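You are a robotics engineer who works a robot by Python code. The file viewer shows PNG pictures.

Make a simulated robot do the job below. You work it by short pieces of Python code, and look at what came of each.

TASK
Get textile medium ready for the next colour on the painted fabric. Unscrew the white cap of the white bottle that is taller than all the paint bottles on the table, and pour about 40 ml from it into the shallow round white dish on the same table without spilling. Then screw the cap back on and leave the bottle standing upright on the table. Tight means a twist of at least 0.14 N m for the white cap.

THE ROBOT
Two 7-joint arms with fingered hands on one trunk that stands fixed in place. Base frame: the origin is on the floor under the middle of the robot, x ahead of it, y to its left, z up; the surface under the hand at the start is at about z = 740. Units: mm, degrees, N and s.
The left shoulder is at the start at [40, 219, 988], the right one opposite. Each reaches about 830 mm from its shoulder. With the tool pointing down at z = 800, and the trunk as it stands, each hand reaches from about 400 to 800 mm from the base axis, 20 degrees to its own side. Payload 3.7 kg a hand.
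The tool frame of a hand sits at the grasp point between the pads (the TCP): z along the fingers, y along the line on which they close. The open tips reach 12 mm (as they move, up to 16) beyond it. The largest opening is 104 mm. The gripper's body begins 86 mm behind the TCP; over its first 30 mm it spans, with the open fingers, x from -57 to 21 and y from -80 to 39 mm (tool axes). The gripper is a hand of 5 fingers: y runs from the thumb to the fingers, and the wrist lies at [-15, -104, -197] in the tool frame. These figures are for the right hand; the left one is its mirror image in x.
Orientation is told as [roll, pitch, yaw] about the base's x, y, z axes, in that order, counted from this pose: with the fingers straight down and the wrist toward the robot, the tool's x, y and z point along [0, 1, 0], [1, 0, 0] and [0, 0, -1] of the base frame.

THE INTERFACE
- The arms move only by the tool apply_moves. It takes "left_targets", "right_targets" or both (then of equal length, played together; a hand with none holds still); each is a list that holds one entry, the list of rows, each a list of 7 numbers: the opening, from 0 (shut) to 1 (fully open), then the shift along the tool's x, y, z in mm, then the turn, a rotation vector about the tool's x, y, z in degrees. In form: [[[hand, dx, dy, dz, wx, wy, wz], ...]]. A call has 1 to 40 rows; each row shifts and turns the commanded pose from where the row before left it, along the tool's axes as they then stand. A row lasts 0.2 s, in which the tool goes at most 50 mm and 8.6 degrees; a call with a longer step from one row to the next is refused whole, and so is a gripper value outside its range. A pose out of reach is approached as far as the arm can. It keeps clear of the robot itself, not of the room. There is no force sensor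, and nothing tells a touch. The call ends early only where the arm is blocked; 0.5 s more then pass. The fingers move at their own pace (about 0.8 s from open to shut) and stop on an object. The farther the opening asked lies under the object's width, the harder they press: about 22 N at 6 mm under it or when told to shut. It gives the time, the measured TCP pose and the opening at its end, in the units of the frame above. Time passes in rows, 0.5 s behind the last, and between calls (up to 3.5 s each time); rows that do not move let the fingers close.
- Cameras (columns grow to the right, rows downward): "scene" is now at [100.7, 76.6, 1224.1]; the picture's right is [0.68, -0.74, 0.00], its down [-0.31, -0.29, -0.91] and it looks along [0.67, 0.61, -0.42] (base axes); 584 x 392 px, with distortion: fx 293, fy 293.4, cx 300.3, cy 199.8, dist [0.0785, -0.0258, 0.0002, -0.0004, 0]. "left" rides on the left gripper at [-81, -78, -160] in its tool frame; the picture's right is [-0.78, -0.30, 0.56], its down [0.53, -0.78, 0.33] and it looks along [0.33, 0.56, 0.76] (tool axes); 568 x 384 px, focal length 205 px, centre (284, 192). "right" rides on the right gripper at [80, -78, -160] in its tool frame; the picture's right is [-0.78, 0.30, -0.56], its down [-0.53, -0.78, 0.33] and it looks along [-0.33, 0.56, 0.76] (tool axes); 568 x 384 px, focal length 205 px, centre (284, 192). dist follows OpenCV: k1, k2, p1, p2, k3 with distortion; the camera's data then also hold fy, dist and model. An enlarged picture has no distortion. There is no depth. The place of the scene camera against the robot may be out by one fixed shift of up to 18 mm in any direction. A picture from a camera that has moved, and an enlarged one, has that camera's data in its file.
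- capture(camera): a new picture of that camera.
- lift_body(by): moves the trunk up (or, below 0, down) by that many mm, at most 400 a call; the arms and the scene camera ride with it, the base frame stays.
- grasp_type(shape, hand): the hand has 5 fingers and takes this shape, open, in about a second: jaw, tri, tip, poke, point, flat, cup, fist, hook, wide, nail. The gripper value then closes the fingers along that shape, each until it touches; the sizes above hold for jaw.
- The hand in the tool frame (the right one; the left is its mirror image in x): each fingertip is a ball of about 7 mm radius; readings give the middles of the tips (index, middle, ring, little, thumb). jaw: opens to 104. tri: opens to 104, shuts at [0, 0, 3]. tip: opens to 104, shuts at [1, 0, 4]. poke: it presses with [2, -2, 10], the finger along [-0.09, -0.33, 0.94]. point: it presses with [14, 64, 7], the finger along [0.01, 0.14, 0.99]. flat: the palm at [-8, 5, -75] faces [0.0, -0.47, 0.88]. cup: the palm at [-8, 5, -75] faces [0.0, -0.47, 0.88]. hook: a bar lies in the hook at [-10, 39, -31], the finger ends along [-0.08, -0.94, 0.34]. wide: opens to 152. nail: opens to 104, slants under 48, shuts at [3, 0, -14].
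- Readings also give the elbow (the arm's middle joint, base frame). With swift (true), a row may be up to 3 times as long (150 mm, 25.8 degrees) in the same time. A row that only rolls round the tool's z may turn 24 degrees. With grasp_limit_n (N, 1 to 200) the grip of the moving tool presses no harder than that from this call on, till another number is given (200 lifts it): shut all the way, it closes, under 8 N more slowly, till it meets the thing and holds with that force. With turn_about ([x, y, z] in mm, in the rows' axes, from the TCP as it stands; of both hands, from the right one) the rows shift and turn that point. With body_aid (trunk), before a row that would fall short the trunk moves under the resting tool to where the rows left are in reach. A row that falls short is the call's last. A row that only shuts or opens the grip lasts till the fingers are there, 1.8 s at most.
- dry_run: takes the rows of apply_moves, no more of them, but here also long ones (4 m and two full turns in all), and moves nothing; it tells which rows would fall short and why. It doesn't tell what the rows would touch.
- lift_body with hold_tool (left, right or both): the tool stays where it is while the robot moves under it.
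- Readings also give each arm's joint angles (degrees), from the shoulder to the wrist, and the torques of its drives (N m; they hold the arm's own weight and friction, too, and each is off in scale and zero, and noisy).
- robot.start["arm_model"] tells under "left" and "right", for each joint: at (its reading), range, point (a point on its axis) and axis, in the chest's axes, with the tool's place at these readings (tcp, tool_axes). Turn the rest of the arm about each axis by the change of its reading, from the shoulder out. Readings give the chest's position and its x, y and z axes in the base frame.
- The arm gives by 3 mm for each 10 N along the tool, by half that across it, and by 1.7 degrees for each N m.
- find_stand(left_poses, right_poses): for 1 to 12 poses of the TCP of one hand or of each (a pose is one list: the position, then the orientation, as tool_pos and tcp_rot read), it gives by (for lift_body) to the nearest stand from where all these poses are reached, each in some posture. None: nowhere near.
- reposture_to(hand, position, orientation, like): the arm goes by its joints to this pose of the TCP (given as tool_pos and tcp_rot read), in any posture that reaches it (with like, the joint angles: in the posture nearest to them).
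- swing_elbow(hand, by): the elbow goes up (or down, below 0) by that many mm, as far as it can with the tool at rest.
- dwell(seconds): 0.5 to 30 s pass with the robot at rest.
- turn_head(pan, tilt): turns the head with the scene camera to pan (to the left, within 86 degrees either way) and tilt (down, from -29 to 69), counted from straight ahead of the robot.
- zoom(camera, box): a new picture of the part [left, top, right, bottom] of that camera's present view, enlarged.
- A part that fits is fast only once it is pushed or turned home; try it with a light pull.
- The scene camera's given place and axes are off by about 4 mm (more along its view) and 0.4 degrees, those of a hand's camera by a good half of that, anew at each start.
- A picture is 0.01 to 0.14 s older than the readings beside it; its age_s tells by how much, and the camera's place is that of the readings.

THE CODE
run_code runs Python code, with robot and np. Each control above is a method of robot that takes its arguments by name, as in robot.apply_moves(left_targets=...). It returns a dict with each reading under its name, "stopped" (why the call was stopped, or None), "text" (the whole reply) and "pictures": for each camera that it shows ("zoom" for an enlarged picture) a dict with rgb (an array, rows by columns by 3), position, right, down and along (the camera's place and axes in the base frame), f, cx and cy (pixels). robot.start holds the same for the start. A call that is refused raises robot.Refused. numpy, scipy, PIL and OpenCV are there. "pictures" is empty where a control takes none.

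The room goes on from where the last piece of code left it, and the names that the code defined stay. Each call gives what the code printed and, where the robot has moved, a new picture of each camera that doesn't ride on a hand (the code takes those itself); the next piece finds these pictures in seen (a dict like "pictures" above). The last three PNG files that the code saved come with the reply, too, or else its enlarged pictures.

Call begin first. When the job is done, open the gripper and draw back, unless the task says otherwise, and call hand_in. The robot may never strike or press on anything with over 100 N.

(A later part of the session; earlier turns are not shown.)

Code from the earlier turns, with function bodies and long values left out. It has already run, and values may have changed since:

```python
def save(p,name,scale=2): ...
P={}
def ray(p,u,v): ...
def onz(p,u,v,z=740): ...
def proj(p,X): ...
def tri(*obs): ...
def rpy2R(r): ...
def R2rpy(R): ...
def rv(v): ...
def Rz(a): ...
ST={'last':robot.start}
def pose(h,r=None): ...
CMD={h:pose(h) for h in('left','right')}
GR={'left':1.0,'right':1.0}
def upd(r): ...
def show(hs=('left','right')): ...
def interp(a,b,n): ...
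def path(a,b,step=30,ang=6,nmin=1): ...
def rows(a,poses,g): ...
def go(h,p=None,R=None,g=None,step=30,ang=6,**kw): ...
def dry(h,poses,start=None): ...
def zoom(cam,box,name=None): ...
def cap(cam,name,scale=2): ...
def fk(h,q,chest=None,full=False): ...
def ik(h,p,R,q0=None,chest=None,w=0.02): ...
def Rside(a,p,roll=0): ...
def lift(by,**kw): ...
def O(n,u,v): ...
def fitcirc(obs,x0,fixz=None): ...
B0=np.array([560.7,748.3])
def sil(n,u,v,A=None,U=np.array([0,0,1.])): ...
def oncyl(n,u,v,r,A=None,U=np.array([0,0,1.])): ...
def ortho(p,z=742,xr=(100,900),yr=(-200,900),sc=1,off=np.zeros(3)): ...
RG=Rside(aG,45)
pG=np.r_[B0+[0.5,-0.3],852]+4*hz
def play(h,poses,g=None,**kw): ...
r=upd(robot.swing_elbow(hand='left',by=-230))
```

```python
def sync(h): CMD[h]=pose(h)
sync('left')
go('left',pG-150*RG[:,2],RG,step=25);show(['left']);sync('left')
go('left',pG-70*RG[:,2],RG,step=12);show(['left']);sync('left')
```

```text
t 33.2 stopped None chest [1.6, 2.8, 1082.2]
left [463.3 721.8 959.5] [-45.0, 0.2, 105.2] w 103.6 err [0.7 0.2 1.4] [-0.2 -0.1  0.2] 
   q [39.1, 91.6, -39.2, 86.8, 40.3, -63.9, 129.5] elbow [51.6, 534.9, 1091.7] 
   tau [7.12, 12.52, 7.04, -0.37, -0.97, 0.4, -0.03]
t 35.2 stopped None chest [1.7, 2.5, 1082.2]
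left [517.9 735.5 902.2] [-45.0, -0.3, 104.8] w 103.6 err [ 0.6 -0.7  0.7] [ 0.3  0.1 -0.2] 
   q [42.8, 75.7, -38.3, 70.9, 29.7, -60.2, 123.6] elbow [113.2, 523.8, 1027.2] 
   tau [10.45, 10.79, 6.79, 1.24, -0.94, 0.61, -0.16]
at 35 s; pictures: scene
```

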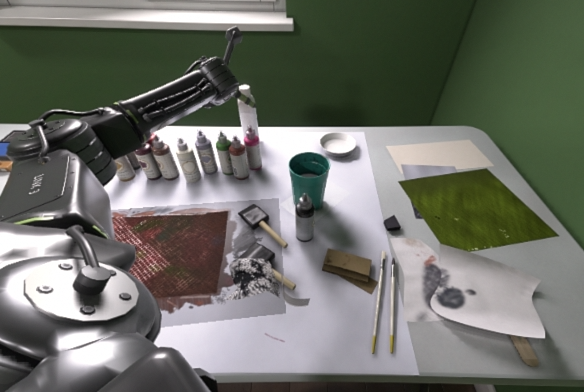

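```python
go('left',pG-25*RG[:,2],RG,step=9);show(['left']);sync('left')
go('left',pG,RG,step=6);show(['left'])
cap('left','l6');zoom('scene',[170,60,320,190],'zs7')
p,R=pose('left');print('bottle axis in tool at tcp height',R.T@(np.r_[B0,p[2]]-p))
print(proj(P['l6'],[np.r_[B0,918]])*2)
```

```text
t 36.8 stopped None chest [1.3, 1.9, 1081.6]
left [548.2 743.6 868. ] [-45.2, 0.2, 105.2] w 103.6 err [ 0.2 -0.9 -1.7] [-0.1 -0.2  0.2] 
   q [47.2, 66.8, -38.7, 58.8, 24.8, -55.9, 120.3] elbow [150.1, 508.1, 1002.1] 
   tau [10.94, 10.34, 6.13, 2.28, -0.89, 0.53, -0.02]
t 38.0 stopped None chest [1.7, 1.8, 1081.6]
left [564.  750.1 852.3] [-44.7, -0.2, 105.2] w 103.6 err [-1.1  1.1  0.3] [0.1 0.3 0.2] 
   q [51.1, 61.4, -39.4, 49.7, 22.0, -52.3, 117.3] elbow [176.1, 490.8, 994.9] 
   tau [11.92, 9.51, 5.14, 2.68, -0.87, 0.58, -0.02]
bottle axis in tool at tcp height [ 2.6 -0.9 -2.6]
[[596.1 373.6]]
at 38 s; pictures: scene, l6.png, zs7.png
```

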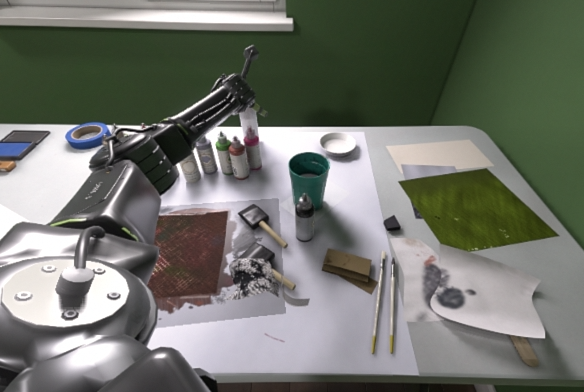

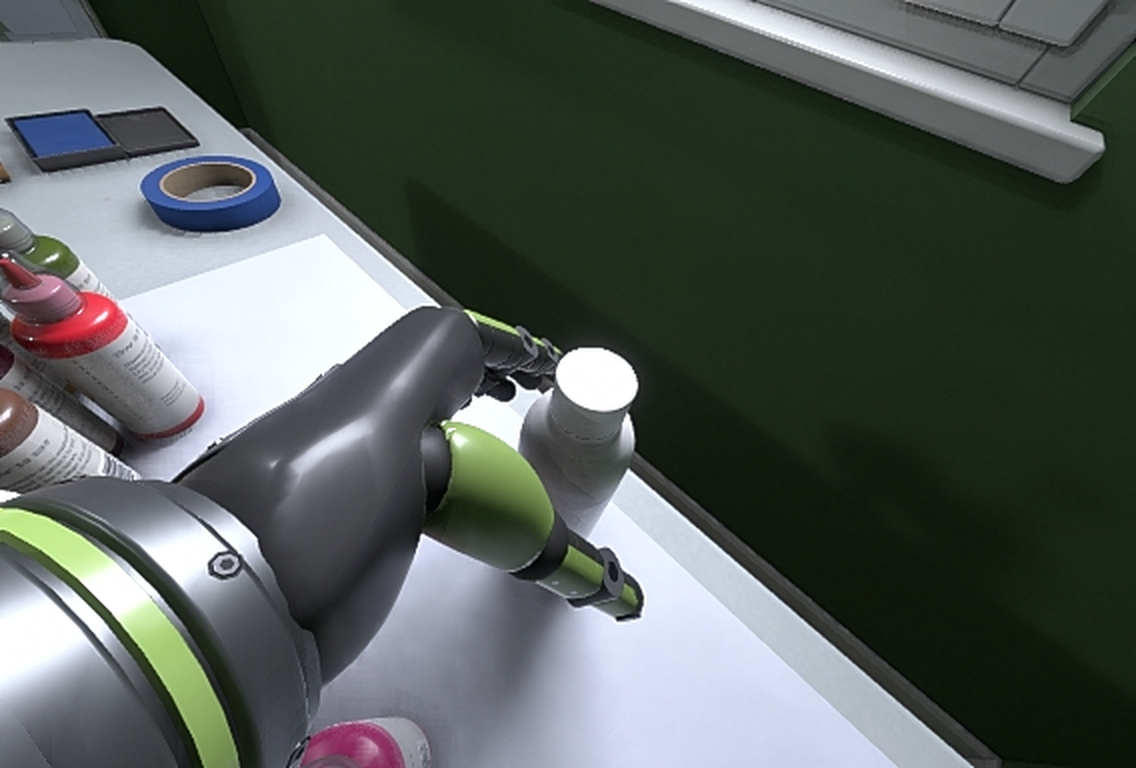

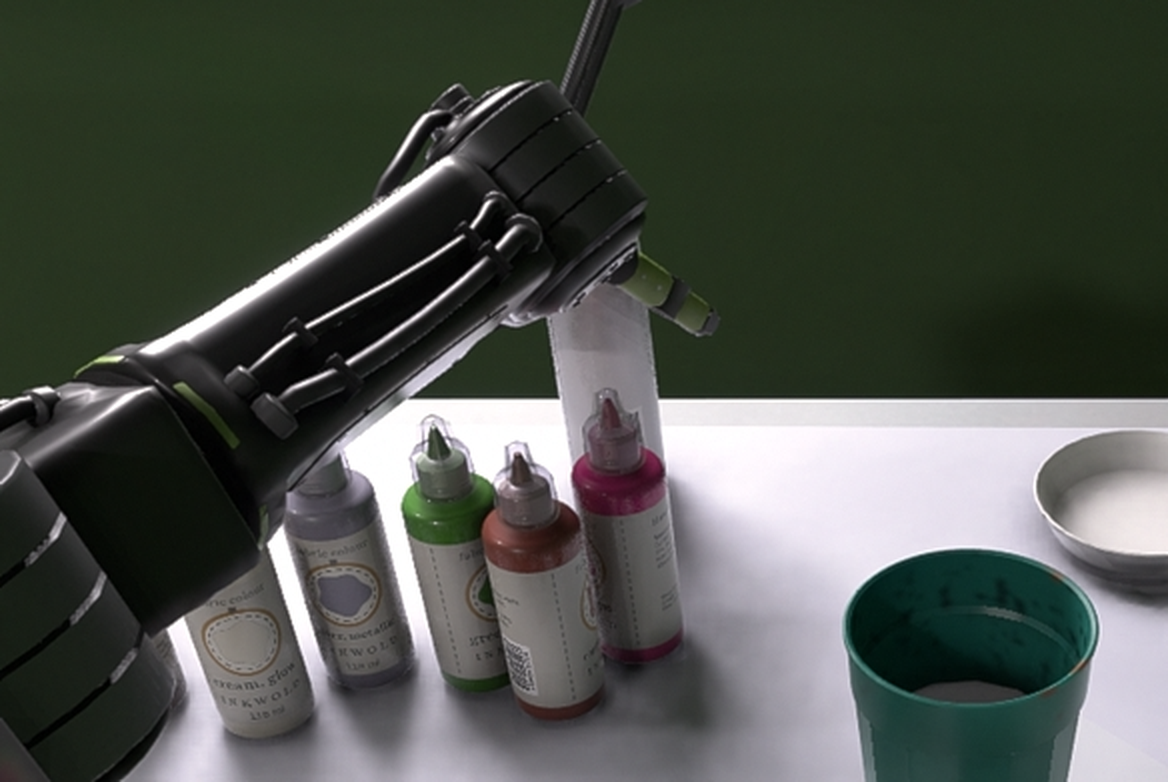

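```python
X,res=tri(O('lb1',675,164),O('lb2',638,221),O('lb3',622,304),O('l4',692,443),O('l5',615,393),O('l6',597,380));print(X,res)
for n,uv in[('l4',(692,443)),('l5',(615,393)),('l6',(597,380))]:
    print(n,onz(P[n],uv[0]/2,uv[1]/2,918),onz(P[n],uv[0]/2,uv[1]/2,915))
p,R=pose('left')
Bn=onz(P['l6'],597/2,380/2,917)
d=R.T@(np.r_[Bn[:2],p[2]]-p);print(d)
go('left',CMD['left'][0]+R[:,1]*d[1],g=0.65);show(['left'])
play('left',[CMD['left']]*6,g=[0.6,0.56,0.52,0.49,0.46,0.43],grasp_limit_n=8);show(['left']);print(ST['last']['left_fingertips'])
cap('left','l7')
```

```text
[561.2 748.1 916.6] [0.4, 1.3, 0.8, 0.6, 0.8, 1.1]
l4 [560.1 746.6 918. ] [561.7 748.4 915. ]
l5 [560.8 746.  918. ] [561.8 748.3 915. ]
l6 [560.8 745.5 918. ] [561.6 748.  915. ]
[ 2.7 -2.8 -2.7]
t 38.7 stopped None chest [1.5, 1.8, 1081.6]
left [565.2 746.8 851.6] [-44.9, -0.2, 105.2] w 78.1 err [-0.6  0.5 -0.4] [0.2 0.1 0.2] 
   q [50.8, 61.5, -39.4, 50.5, 21.8, -52.8, 117.8] elbow [176.7, 492.5, 991.9] 
   tau [12.97, 9.56, 5.51, 2.41, -0.75, 0.67, -0.16]
t 41.2 stopped None chest [1.5, 1.9, 1081.6]
left [565.2 747.  851.5] [-44.9, -0.2, 105.2] w 44.2 err [-0.6  0.7 -0.5] [0.2 0.1 0.2] 
   q [50.8, 61.5, -39.4, 50.5, 21.8, -52.8, 117.8] elbow [176.7, 492.5, 991.9] 
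   tau [12.84, 9.28, 5.25, 2.99, -0.81, 0.6, -0.06]
[[-4.7, 30.0, 4.2], [11.4, 32.6, 4.3], [26.6, 27.3, 0.7], [42.4, 27.2, -11.9], [-0.1, -28.8, 3.1]]
at 41 s; pictures: scene, l7.png
```

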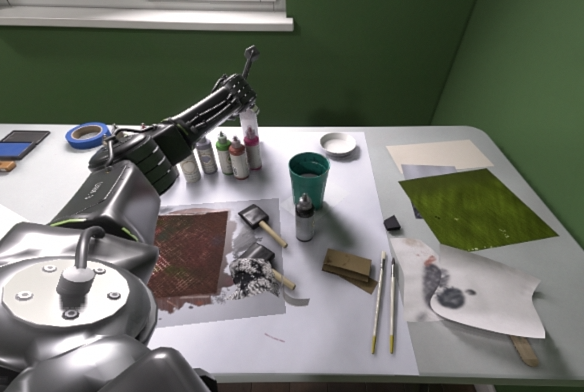

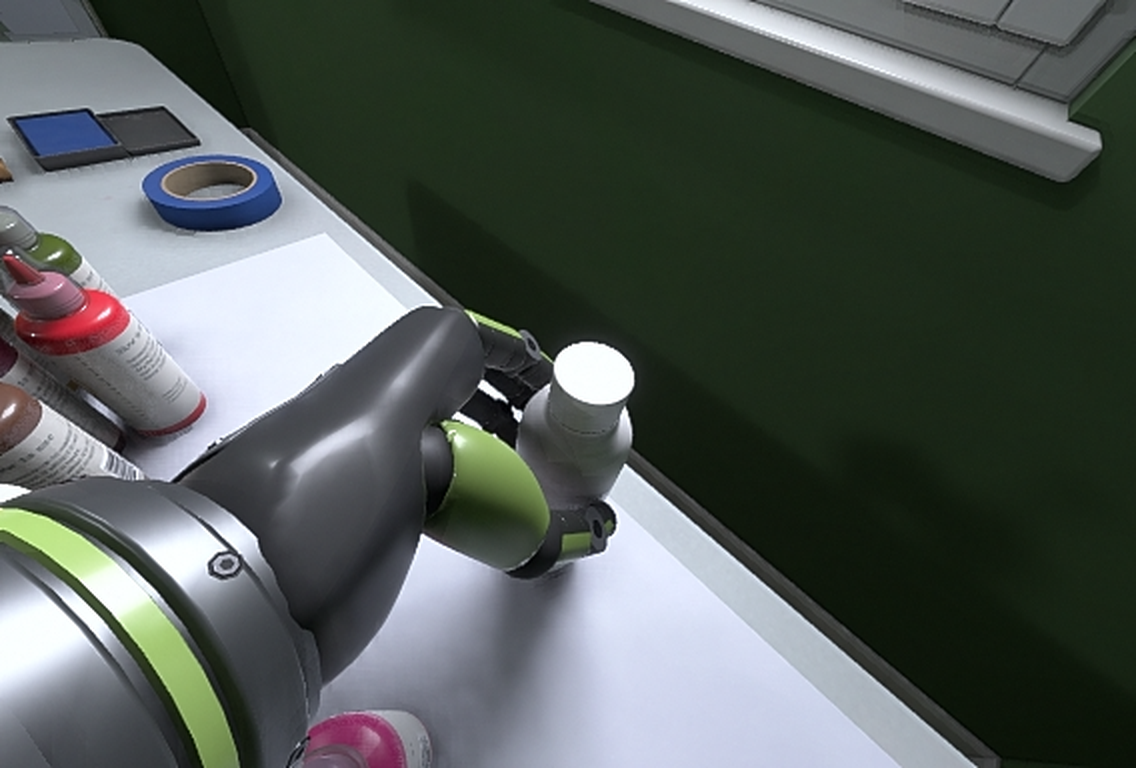

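```python
play('left',[CMD['left']]*4,g=[0.4,0.35,0.3,0.3],grasp_limit_n=20);show(['left']);print(ST['last']['left_fingertips'])
pA=cap('left','l8');GRASP1=pose('left')
zoom('left',[240,160,340,270],'lz8')
go('left',CMD['left'][0]+[0,0,20],step=5);show(['left']);print(ST['last']['left_fingertips'])
zoom('left',[240,160,340,270],'lz9')
```

```text
t 42.4 stopped None chest [1.5, 1.9, 1081.6]
left [565.1 747.  851.7] [-44.9, -0.3, 105.2] w 40.0 err [-0.7  0.7 -0.3] [0.3 0.2 0.2] 
   q [50.8, 61.5, -39.4, 50.5, 21.8, -52.8, 117.8] elbow [176.7, 492.5, 991.9] 
   tau [12.98, 9.26, 5.08, 2.78, -0.79, 0.59, -0.05]
[[-6.6, 28.1, 4.3], [11.0, 31.9, 4.1], [27.8, 27.0, 0.1], [43.6, 25.6, -11.3], [-0.1, -26.4, 3.2]]
t 43.5 stopped None chest [1.6, 2.2, 1081.6]
left [564.  746.4 871.6] [-44.9, -0.1, 105.3] w 36.8 err [-1.8  0.1 -0.4] [0.1 0.1 0.3] 
   q [52.0, 62.6, -38.6, 52.5, 22.7, -55.2, 116.2] elbow [172.4, 492.2, 998.2] 
   tau [14.16, 9.66, 6.16, 3.21, -1.05, 0.77, -0.08]
[[-5.5, 25.3, 3.7], [10.8, 30.7, 4.0], [27.8, 27.0, 0.1], [43.1, 24.6, -12.5], [-0.8, -23.7, 3.2]]
at 44 s; pictures: scene, l8.png, lz8.png, lz9.png
```

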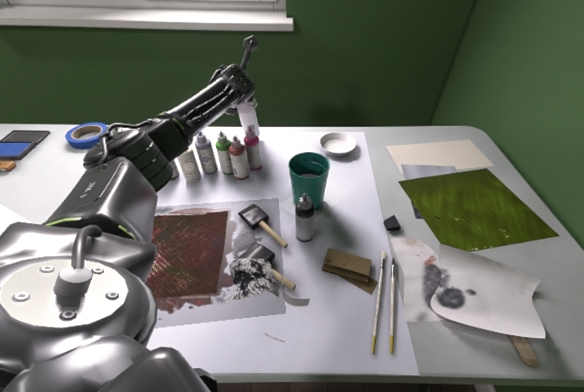

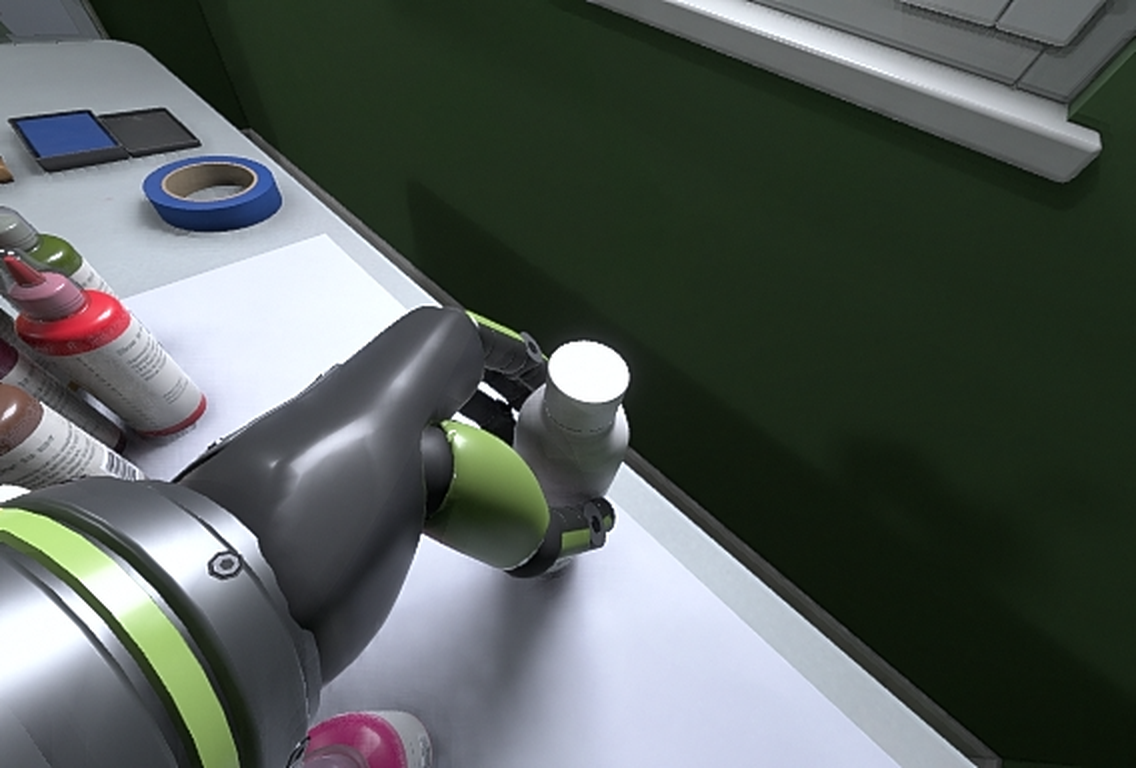

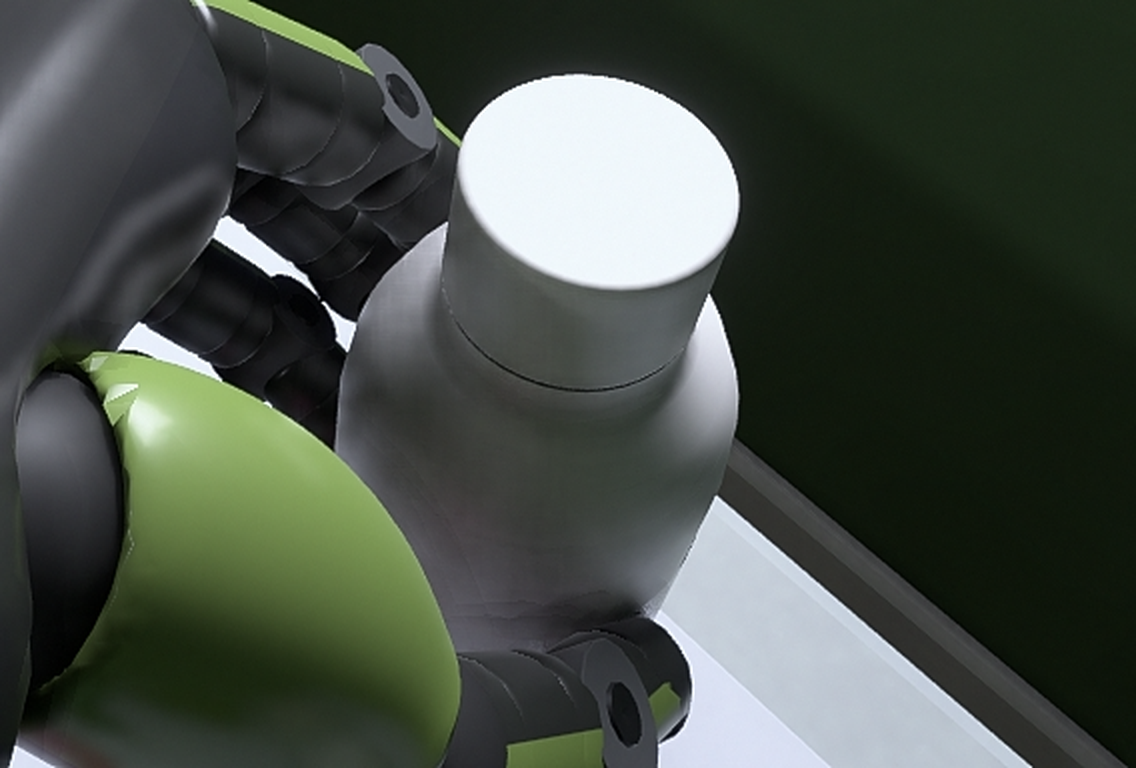

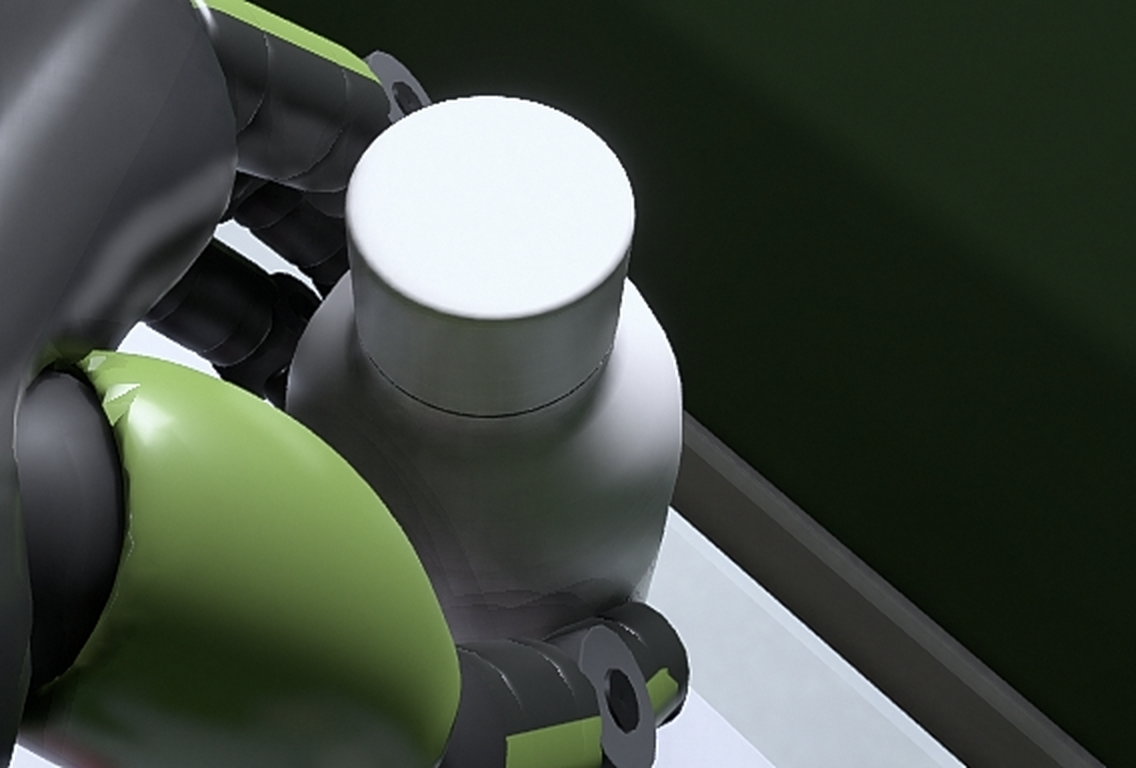

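```python
upd(robot.dwell(seconds=1.5));show(['left']);print(ST['last']['left_fingertips'])
zoom('left',[240,160,340,270],'lz10');zoom('scene',[200,60,300,160],'zs8')
```

```text
t 45.0 stopped None chest [1.7, 2.2, 1081.6]
left [564.1 746.3 871.5] [-44.8, -0.2, 105.1] w 36.7 err [-1.7  0.  -0.5] [0.1 0.2 0.1] 
   q [52.0, 62.6, -38.6, 52.5, 22.6, -55.2, 116.2] elbow [172.4, 492.2, 998.2] 
   tau [14.18, 9.64, 5.84, 3.27, -1.05, 0.82, -0.02]
[[-5.5, 25.3, 3.7], [10.8, 30.7, 4.0], [27.8, 27.0, 0.1], [43.1, 24.6, -12.5], [-0.1, -24.3, 2.9]]
at 45 s; pictures: scene, lz10.png, zs8.png
```

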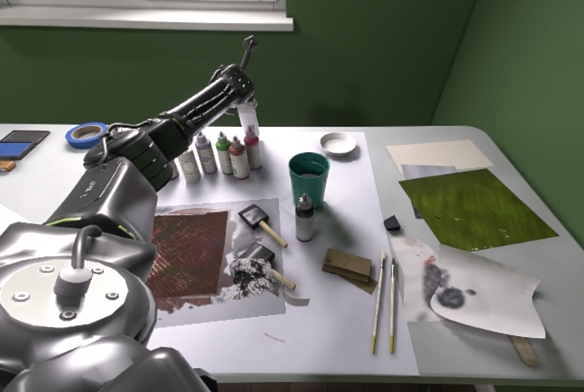

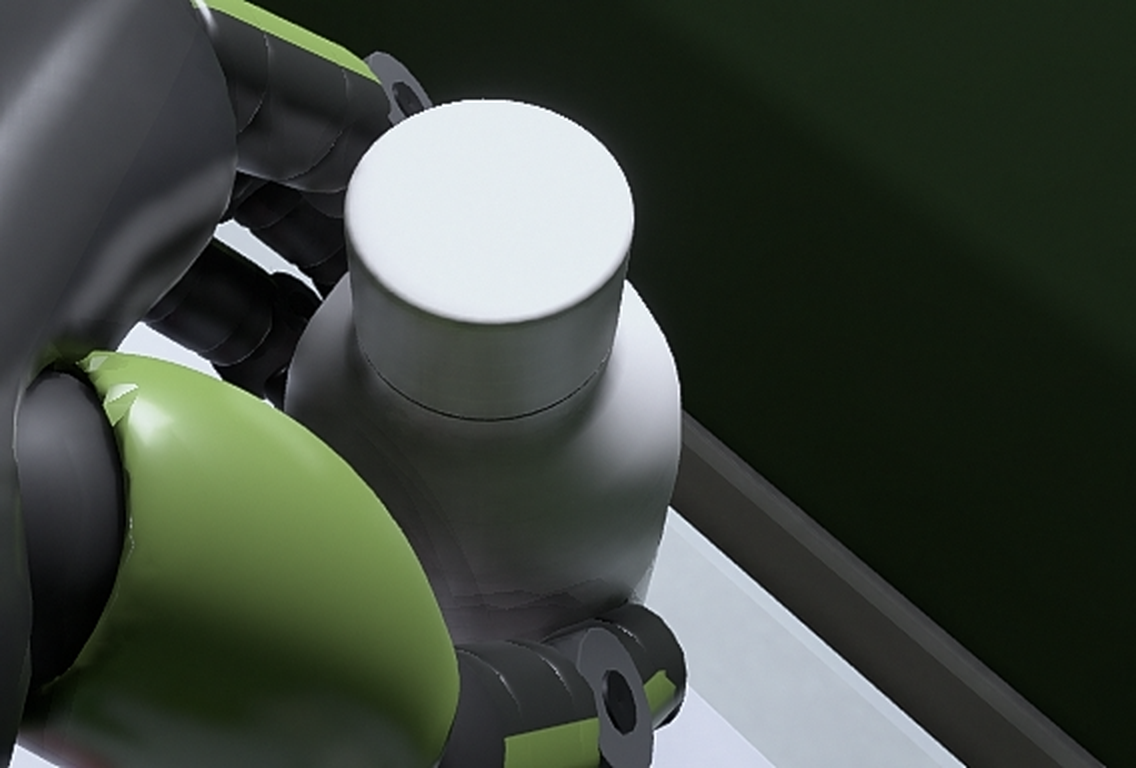

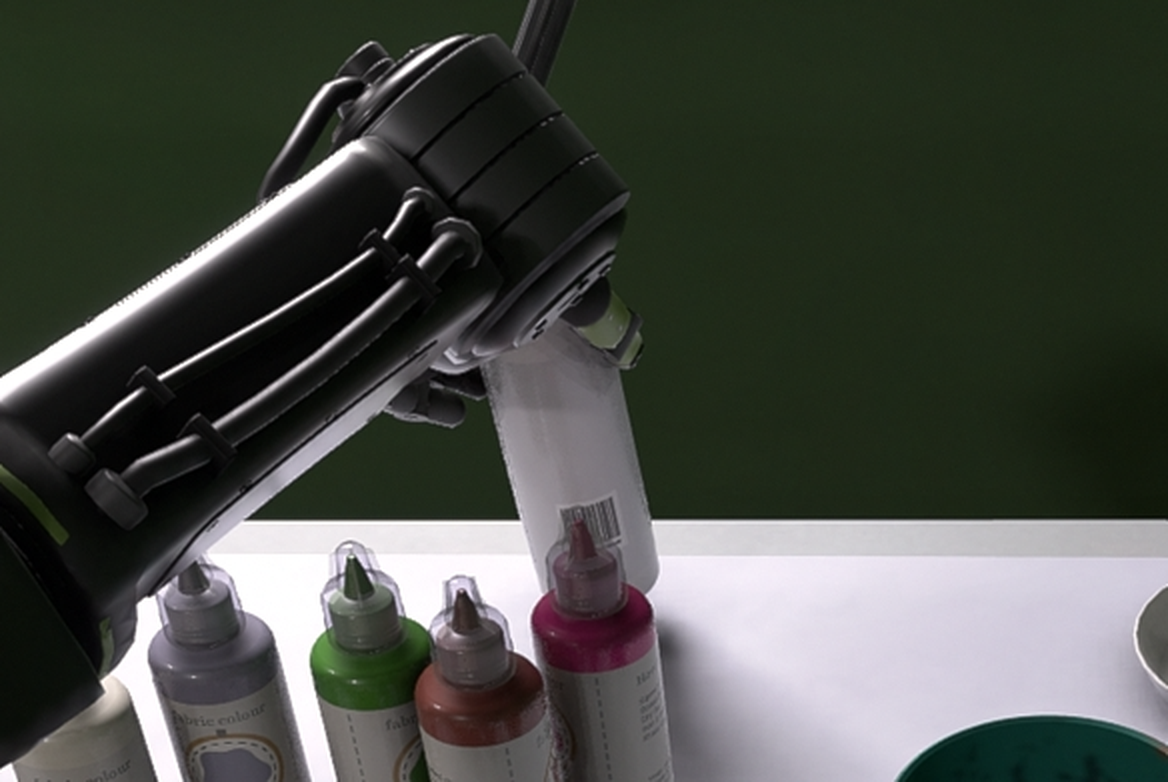

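```python
go('left',CMD['left'][0]+[0,0,60],step=15)
go('left',[520,700,1060],step=20);show(['left']);print(ST['last']['left_fingertips'])
zoom('left',[240,160,340,270],'lz11')
for FF in([310,180],[505,262]):
 for cz in(1085,1160,1225):
  for a in((-110,-95,-80) if FF[0]<400 else (-40,-20,0)):
    R=Rside(a,48);p=np.r_[FF,852]
    q,e1,e2=ik('left',p,R,q0=[0,70,-50,110,50,0,90],chest=[0,2,cz]);pts=fk('left',q,chest=[0,2,cz],full=True)[2];print(FF,cz,a,q,round(e1,1),round(e2,1),pts[3],pts[5])
for cz in(1085,1160):
  for a,pt in[(-10,0),(5,0),(5,12),(15,12)]:
    R=Rside(a,pt);p=np.r_[505,262,826]
    q,e1,e2=ik('left',p,R,q0=[0,40,-50,110,50,-50,90],chest=[0,2,cz]);pts=fk('left',q,chest=[0,2,cz],full=True)[2];print(cz,a,pt,q,round(e1,1),round(e2,1),pts[3],pts[5])
```

```text
t 48.3 stopped None chest [1.7, 2.5, 1083.5]
left [ 519.5  700.8 1059.3] [-44.9, -0.2, 105.2] w 36.1 err [-0.5  0.8 -0.7] [0.2 0.1 0.2] 
   q [65.0, 72.3, -33.5, 75.9, 28.4, -83.4, 106.7] elbow [145.0, 520.2, 1054.0] 
   tau [11.81, 5.82, 6.68, 2.34, -1.09, 1.08, -0.09]
[[-5.5, 25.3, 3.7], [10.8, 30.7, 4.0], [27.8, 27.0, 0.1], [43.1, 24.6, -12.5], [0.1, -24.8, 3.2]]
[310, 180] 1085 -110 [-28.6 116.3  -9.2 134.4  39.5   9.9  90.3] 0.0 0.0 [ 123.1  505.4 1196.2] [260.7 350.2 988.6]
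[310, 180] 1085 -95 [  6.9  97.6 -38.3 142.   45.7 -12.4  83.2] 2.1 0.9 [  51.9  535.4 1116.7] [222.4 335.  986.7]
[310, 180] 1085 -80 [ 13.5  96.3 -48.9 142.   14.2 -14.7 119.3] 18.7 7.7 [  48.1  536.3 1107.3] [213.  335.2 971.3]
[310, 180] 1160 -110 [  97.8   81.9 -138.8  126.8  -55.7    8.5  170. ] 0.1 0.1 [  99.1  531.5 1153.1] [260.9 350.6 988.1]
[310, 180] 1160 -95 [ -1.3  85.6 -40.9 134.8  25.6 -13.3  89.2] 0.0 0.0 [  54.1  534.6 1122.6] [218.4 331.7 988.6]
[310, 180] 1160 -80 [-35.1  68.2  -6.1 141.8  15.9 -31.7  92.4] 0.0 0.0 [ -13.   512.9 1050.6] [182.2 302.8 988.6]
[310, 180] 1225 -110 [  73.4   75.3 -124.6  117.9   12.     5.4   97.2] 0.0 0.0 [ 128.9  522.  1186.7] [260.6 350.2 988.5]
[310, 180] 1225 -95 [ -5.4  75.1 -42.4 125.2  27.1 -11.   77.5] 0.0 0.0 [  45.6  522.4 1129.7] [218.4 331.7 988.6]
[310, 180] 1225 -80 [-29.9  60.4 -17.2 131.3  10.4 -25.3  87.6] 0.0 0.0 [ -24.6  492.1 1075.4] [182.2 302.8 988.6]
[505, 262] 1085 -40 [ 26.6  59.2 -36.1 126.9  18.4 -73.4 117.5] 0.0 0.0 [131.3 485.7 938. ] [328.2 274.  988.5]
[505, 262] 1085 -20 [ 30.5  45.5 -39.7 126.6   4.2 -98.9 126.7] 0.0 0.0 [170.3 436.5 893.5] [334.7 212.8 988.5]
[505, 262] 1085 0 [  24.3   18.4  -26.7  119.7  -26.2 -113.   113.4] 0.0 0.0 [180.7 310.5 815.5] [361.8 157.5 988.5]
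[505, 262] 1160 -40 [ 14.9  53.1 -34.1 120.1   7.  -64.6 117.1] 0.0 0.0 [107.  466.1 971.7] [328.2 274.  988.5]
[505, 262] 1160 -20 [ 18.7  41.2 -37.8 119.8  -6.4 -88.1 127.3] 0.0 0.0 [133.7 418.9 931.5] [334.7 212.8 988.5]
[505, 262] 1160 0 [  24.9   30.2  -42.2  113.1  -15.8 -107.5  136.3] 0.0 0.0 [171.3 367.1 911.6] [361.8 157.5 988.5]
[505, 262] 1225 -40 [  7.5  46.  -31.7 111.5  -1.4 -55.9 115.6] 0.0 0.0 [  86.4  439.8 1001.2] [328.2 274.  988.5]
[505, 262] 1225 -20 [ 11.7  36.6 -36.6 111.2 -14.3 -78.1 129. ] 0.0 0.0 [108.3 398.8 972.2] [334.7 212.8 988.5]
[505, 262] 1225 0 [ 19.   27.8 -42.3 104.8 -20.8 -97.9 140.7] 0.0 0.0 [146.8 355.1 958.6] [361.8 157.5 988.5]
1085 -10 0 [ -4.6  21.9 -23.3 112.2 -66.2 -56.5 170. ] 0.0 0.0 [ 33.9 330.1 787.5] [292.6 193.4 811. ]
1085 5 0 [  3.3  17.1 -31.4 106.3 -71.2 -76.9 170. ] 0.0 0.0 [ 74.4 302.2 780.5] [317.6 140.7 811. ]
1085 5 12 [ 11.4  25.3 -40.1 112.7 -53.1 -91.1 159.3] 0.0 0.0 [112.2 343.1 801.7] [318.8 140.8 852.3]
1085 15 12 [  18.6   22.1  -46.   106.6  -53.9 -104.   162.1] 0.0 0.0 [148.2 325.2 806. ] [342.6 110.3 852.3]
1160 -10 0 [-10.7 -10.6   5.3 101.6 -89.7 -19.4 170. ] 3.7 3.7 [  1.1 162.3 850.1] [291.9 196.1 828.7]
1160 5 0 [ -6.4  -7.4  -6.8  97.7 -89.8 -47.5 170. ] 5.9 5.6 [ 24.3 175.6 845.9] [315.9 143.8 836.7]
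1160 5 12 [  6.4  21.3 -38.8 100.1 -59.6 -82.6 170. ] 0.0 0.0 [ 88.6 322.6 863.8] [318.8 140.8 852.3]
1160 15 12 [  9.7  14.4 -38.   94.1 -63.3 -90.9 170. ] 0.0 0.0 [107.4 285.8 857. ] [342.6 110.3 852.3]
at 48 s; pictures: scene, lz11.png
```

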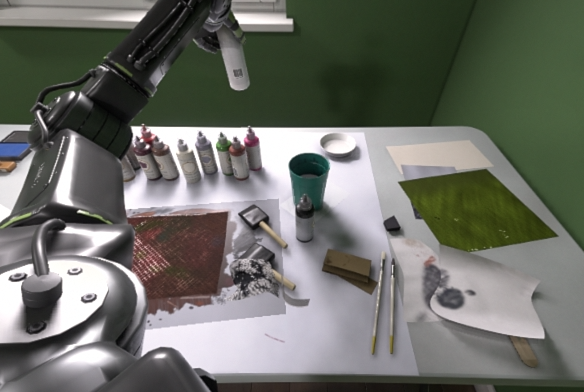

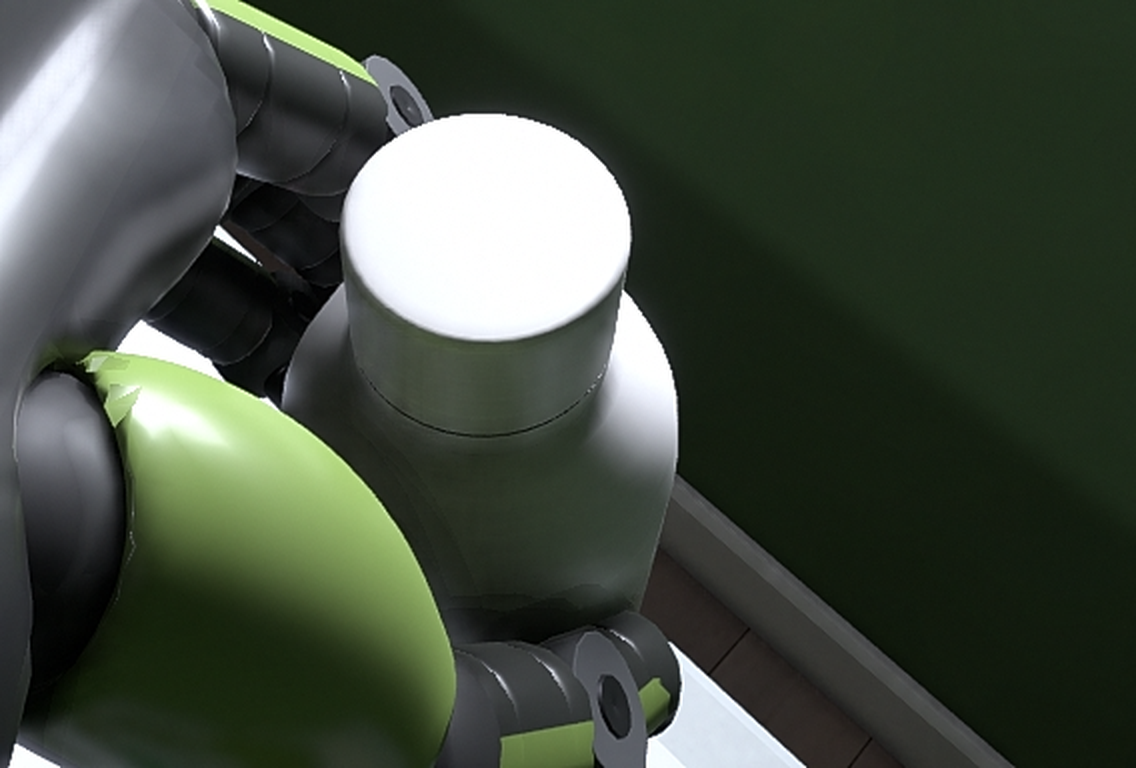

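```python
zoom('scene',[175,10,300,94],'zs9');HP={'lz11':pose('left'),'zs9':pose('left'),'lz8':GRASP1}
```

```text
at 48 s; pictures: zs9.png
```

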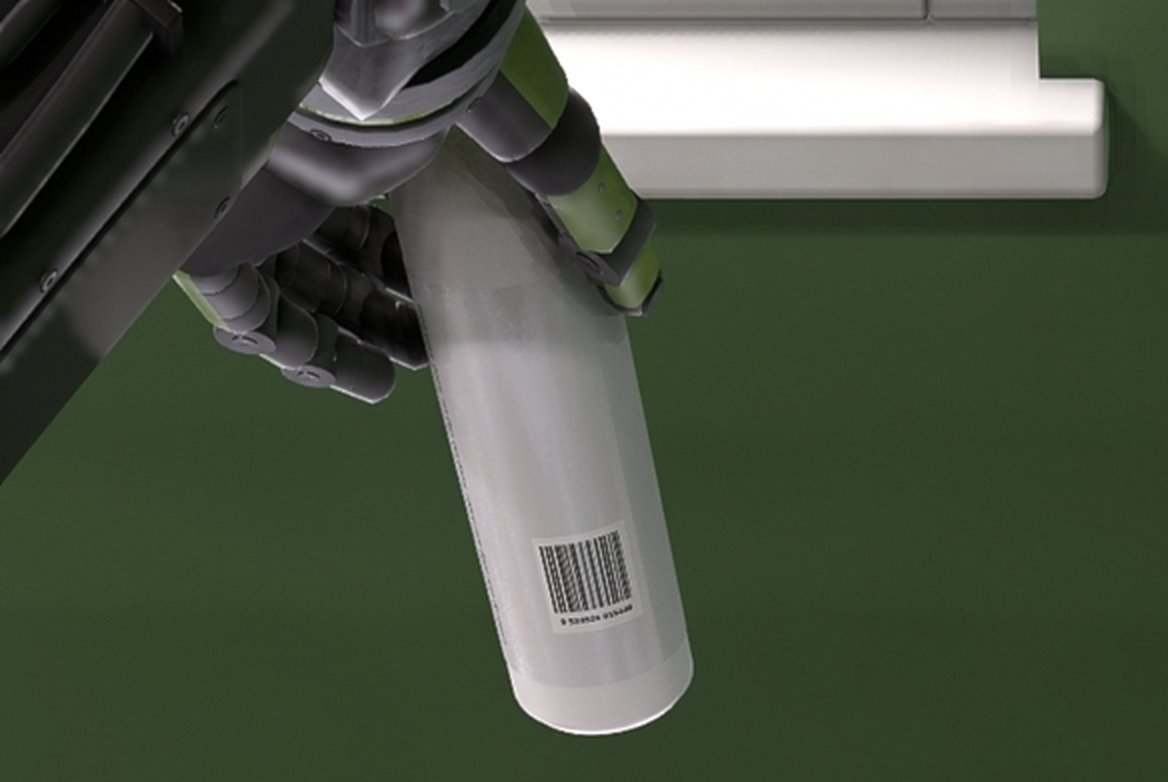

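```python
r=lift(135);show()
wp=[([430,490,1080],Rside(-35,47)),([310,340,1000],Rside(-90,48)),([308,230,940],Rside(-98,49))]
ps=[];a=CMD['left']
for p,R in wp:
    b=(np.array(p,float),R);ps+=path(a,b,25,5);a=b
print(len(ps),dry('left',ps))
q=None
for p,R in ps[::3]+[ps[-1]]:
    q,e1,e2=ik('left',p,R,q);pts=fk('left',q,full=True)[2];print(q,round(e1,1),round(e2,1),pts[3],pts[5])
```

```text
t 50.5 stopped None chest [2.9, 2.3, 1216.3]
left [ 519.9  702.  1193.9] [-44.8, -0.1, 105.1] w 36.1 err [0. 0. 0.] [0. 0. 0.] 
   q [67.4, 73.0, -36.6, 75.8, 29.5, -83.2, 107.2] elbow [141.3, 518.1, 1188.6] 
   tau [12.65, 5.3, 6.75, 2.29, -1.14, 0.89, -0.1]
right [ 428.1    2.6 1313.5] [-0.1, 0.1, -0.1] w 103.8 err [0. 0. 0.] [0. 0. 0.] 
   q [130.5, 16.6, -82.1, 91.4, -86.4, 98.8, -104.6] elbow [272.3, -289.9, 1420.4] 
   tau [10.68, 0.5, 6.07, -3.59, -0.6, -0.07, -0.16]
29 every row is in reach
left fingertips at the last pose, as now bent (base frame): [[330.0, 220.0, 940.0], [337.0, 231.0, 930.0], [336.0, 246.0, 923.0], [337.0, 266.0, 921.0], [282.0, 232.0, 937.0]]
[ 62.1  78.5 -36.9  82.2  36.  -79.7 109.2] 0.0 0.0 [ 116.5  528.1 1195.2] [ 384.2  552.3 1313.1]
[ 56.6  93.8 -46.3  98.5  49.6 -65.  114.4] 0.0 0.0 [  44.8  537.1 1231.6] [ 333.6  528.  1283.1]
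[ 55.7 104.  -55.5 109.9  54.8 -49.3 113.9] 0.0 0.0 [  -0.9  531.5 1260.1] [ 291.7  509.  1253.4]
[ 54.8 110.2 -62.8 118.1  56.4 -34.9 109.4] 0.0 0.0 [ -27.5  523.6 1277.4] [ 259.4  492.9 1223.9]
[ 49.1 115.4 -66.1 121.9  63.6 -19.   96.4] 0.0 0.0 [ -42.   514.2 1300.9] [ 233.  491. 1201.]
[ 62.4 116.  -79.8 123.3  96.3 -17.1  51.4] 0.0 0.0 [ -62.8  513.6 1275.8] [ 214.5  494.2 1181.6]
[ 78.7 116.2 -94.3 123.8 116.2 -25.2  19.4] 0.0 0.0 [ -77.2  513.1 1239.2] [ 205.3  493.6 1162.3]
[  86.1  115.7 -103.1  124.3  125.4  -32.7    0.3] 0.0 0.0 [ -77.5  513.8 1220.3] [ 204.4  487.  1143.1]
[  84.6  111.1 -108.3  128.3  123.   -27.7   -2.6] 0.0 0.0 [ -54.   522.4 1219.4] [ 211.6  450.4 1117.4]
[  78.2  102.1 -110.6  132.2  109.4  -16.4    7.9] 0.0 0.0 [  -5.6  533.8 1219.4] [ 221.   400.6 1088.7]
[  75.8   98.4 -110.9  133.    99.3  -13.2   17.1] 0.0 0.0 [  14.1  536.2 1216.3] [ 224.1  383.9 1079.1]
at 50 s; pictures: scene
```

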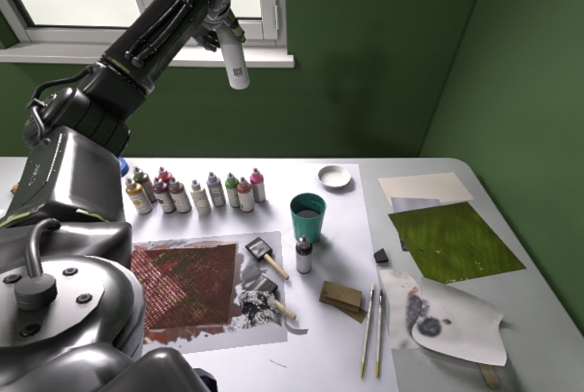

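```python
play('left',ps);show(['left']);print(ST['last']['left_fingertips'])
upd(robot.turn_head(pan=42,tilt=62))
cap('scene','s6');zoom('left',[240,160,340,270],'lz12');HP['lz12']=pose('left')
```

```text
t 57.3 stopped None chest [2.9, 1.9, 1219.0]
left [307.2 228.9 939.4] [-41.2, -0.2, -8.2] w 35.6 err [-0.8 -1.1 -0.6] [-0.2 -0.2 -0.2] 
   q [-2.7, 102.2, -40.8, 133.1, 39.0, 3.0, 81.7] elbow [61.2, 532.2, 1271.3] 
   tau [6.52, 9.05, 5.43, 1.96, -0.18, 1.16, -0.07]
[[-5.4, 24.6, 3.9], [10.3, 29.0, 5.1], [27.9, 26.6, 0.2], [43.1, 24.6, -12.5], [-0.6, -25.2, 2.8]]
at 59 s; pictures: scene, s6.png, lz12.png
```

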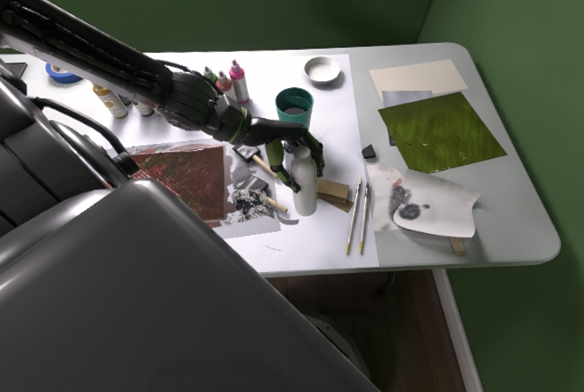

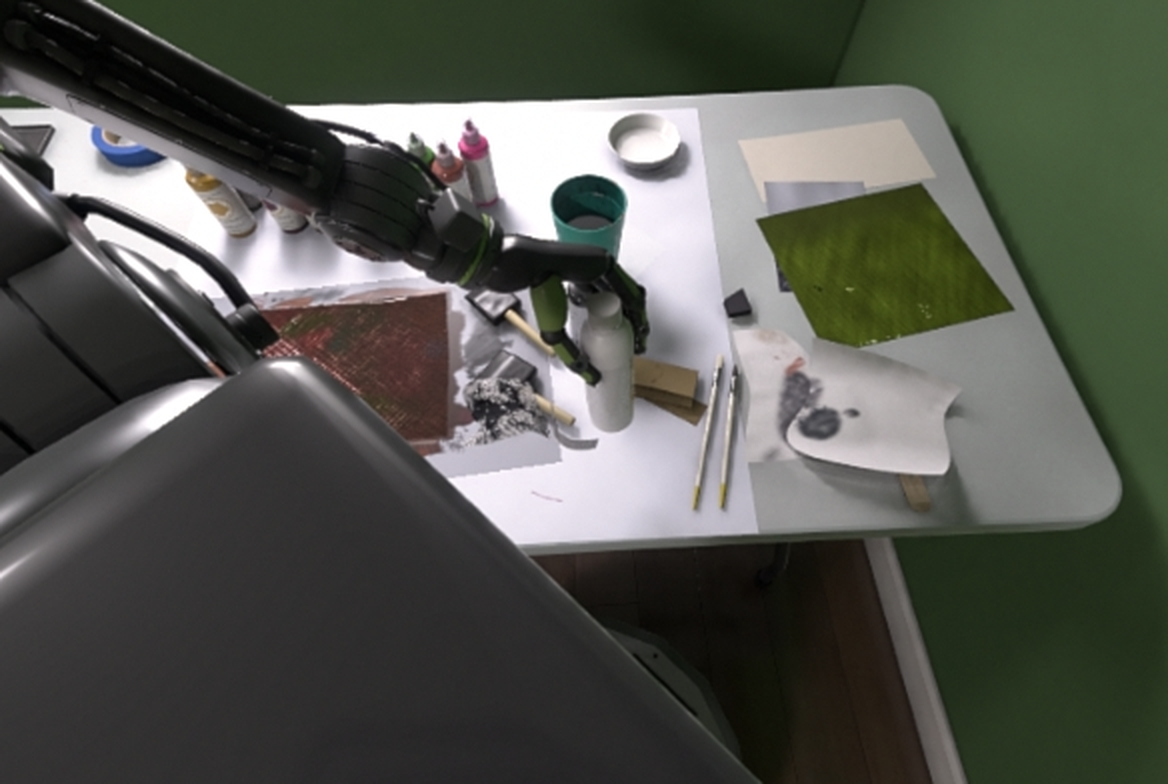

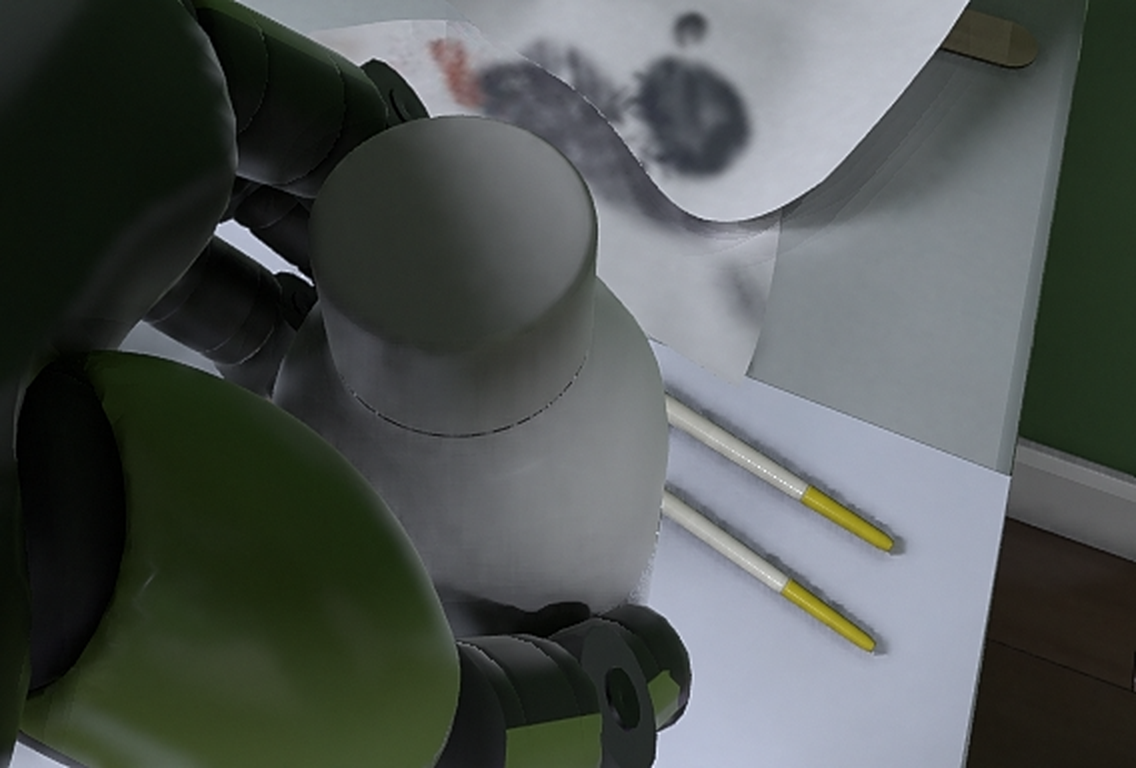

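```python
zoom('scene',[245,138,365,219],'zs10');HP['zs10']=pose('left')
pr=cap('right','r1');print(proj(pr,[[307,229,1000],[307,229,830]]))
zoom('right',[0,230,120,311],'rz1');HP['rz1']=pose('left')
```

```text
[[  8.8 270.6]
 [ 47.6 273.7]]
at 59 s; pictures: zs10.png, r1.png, rz1.png
```

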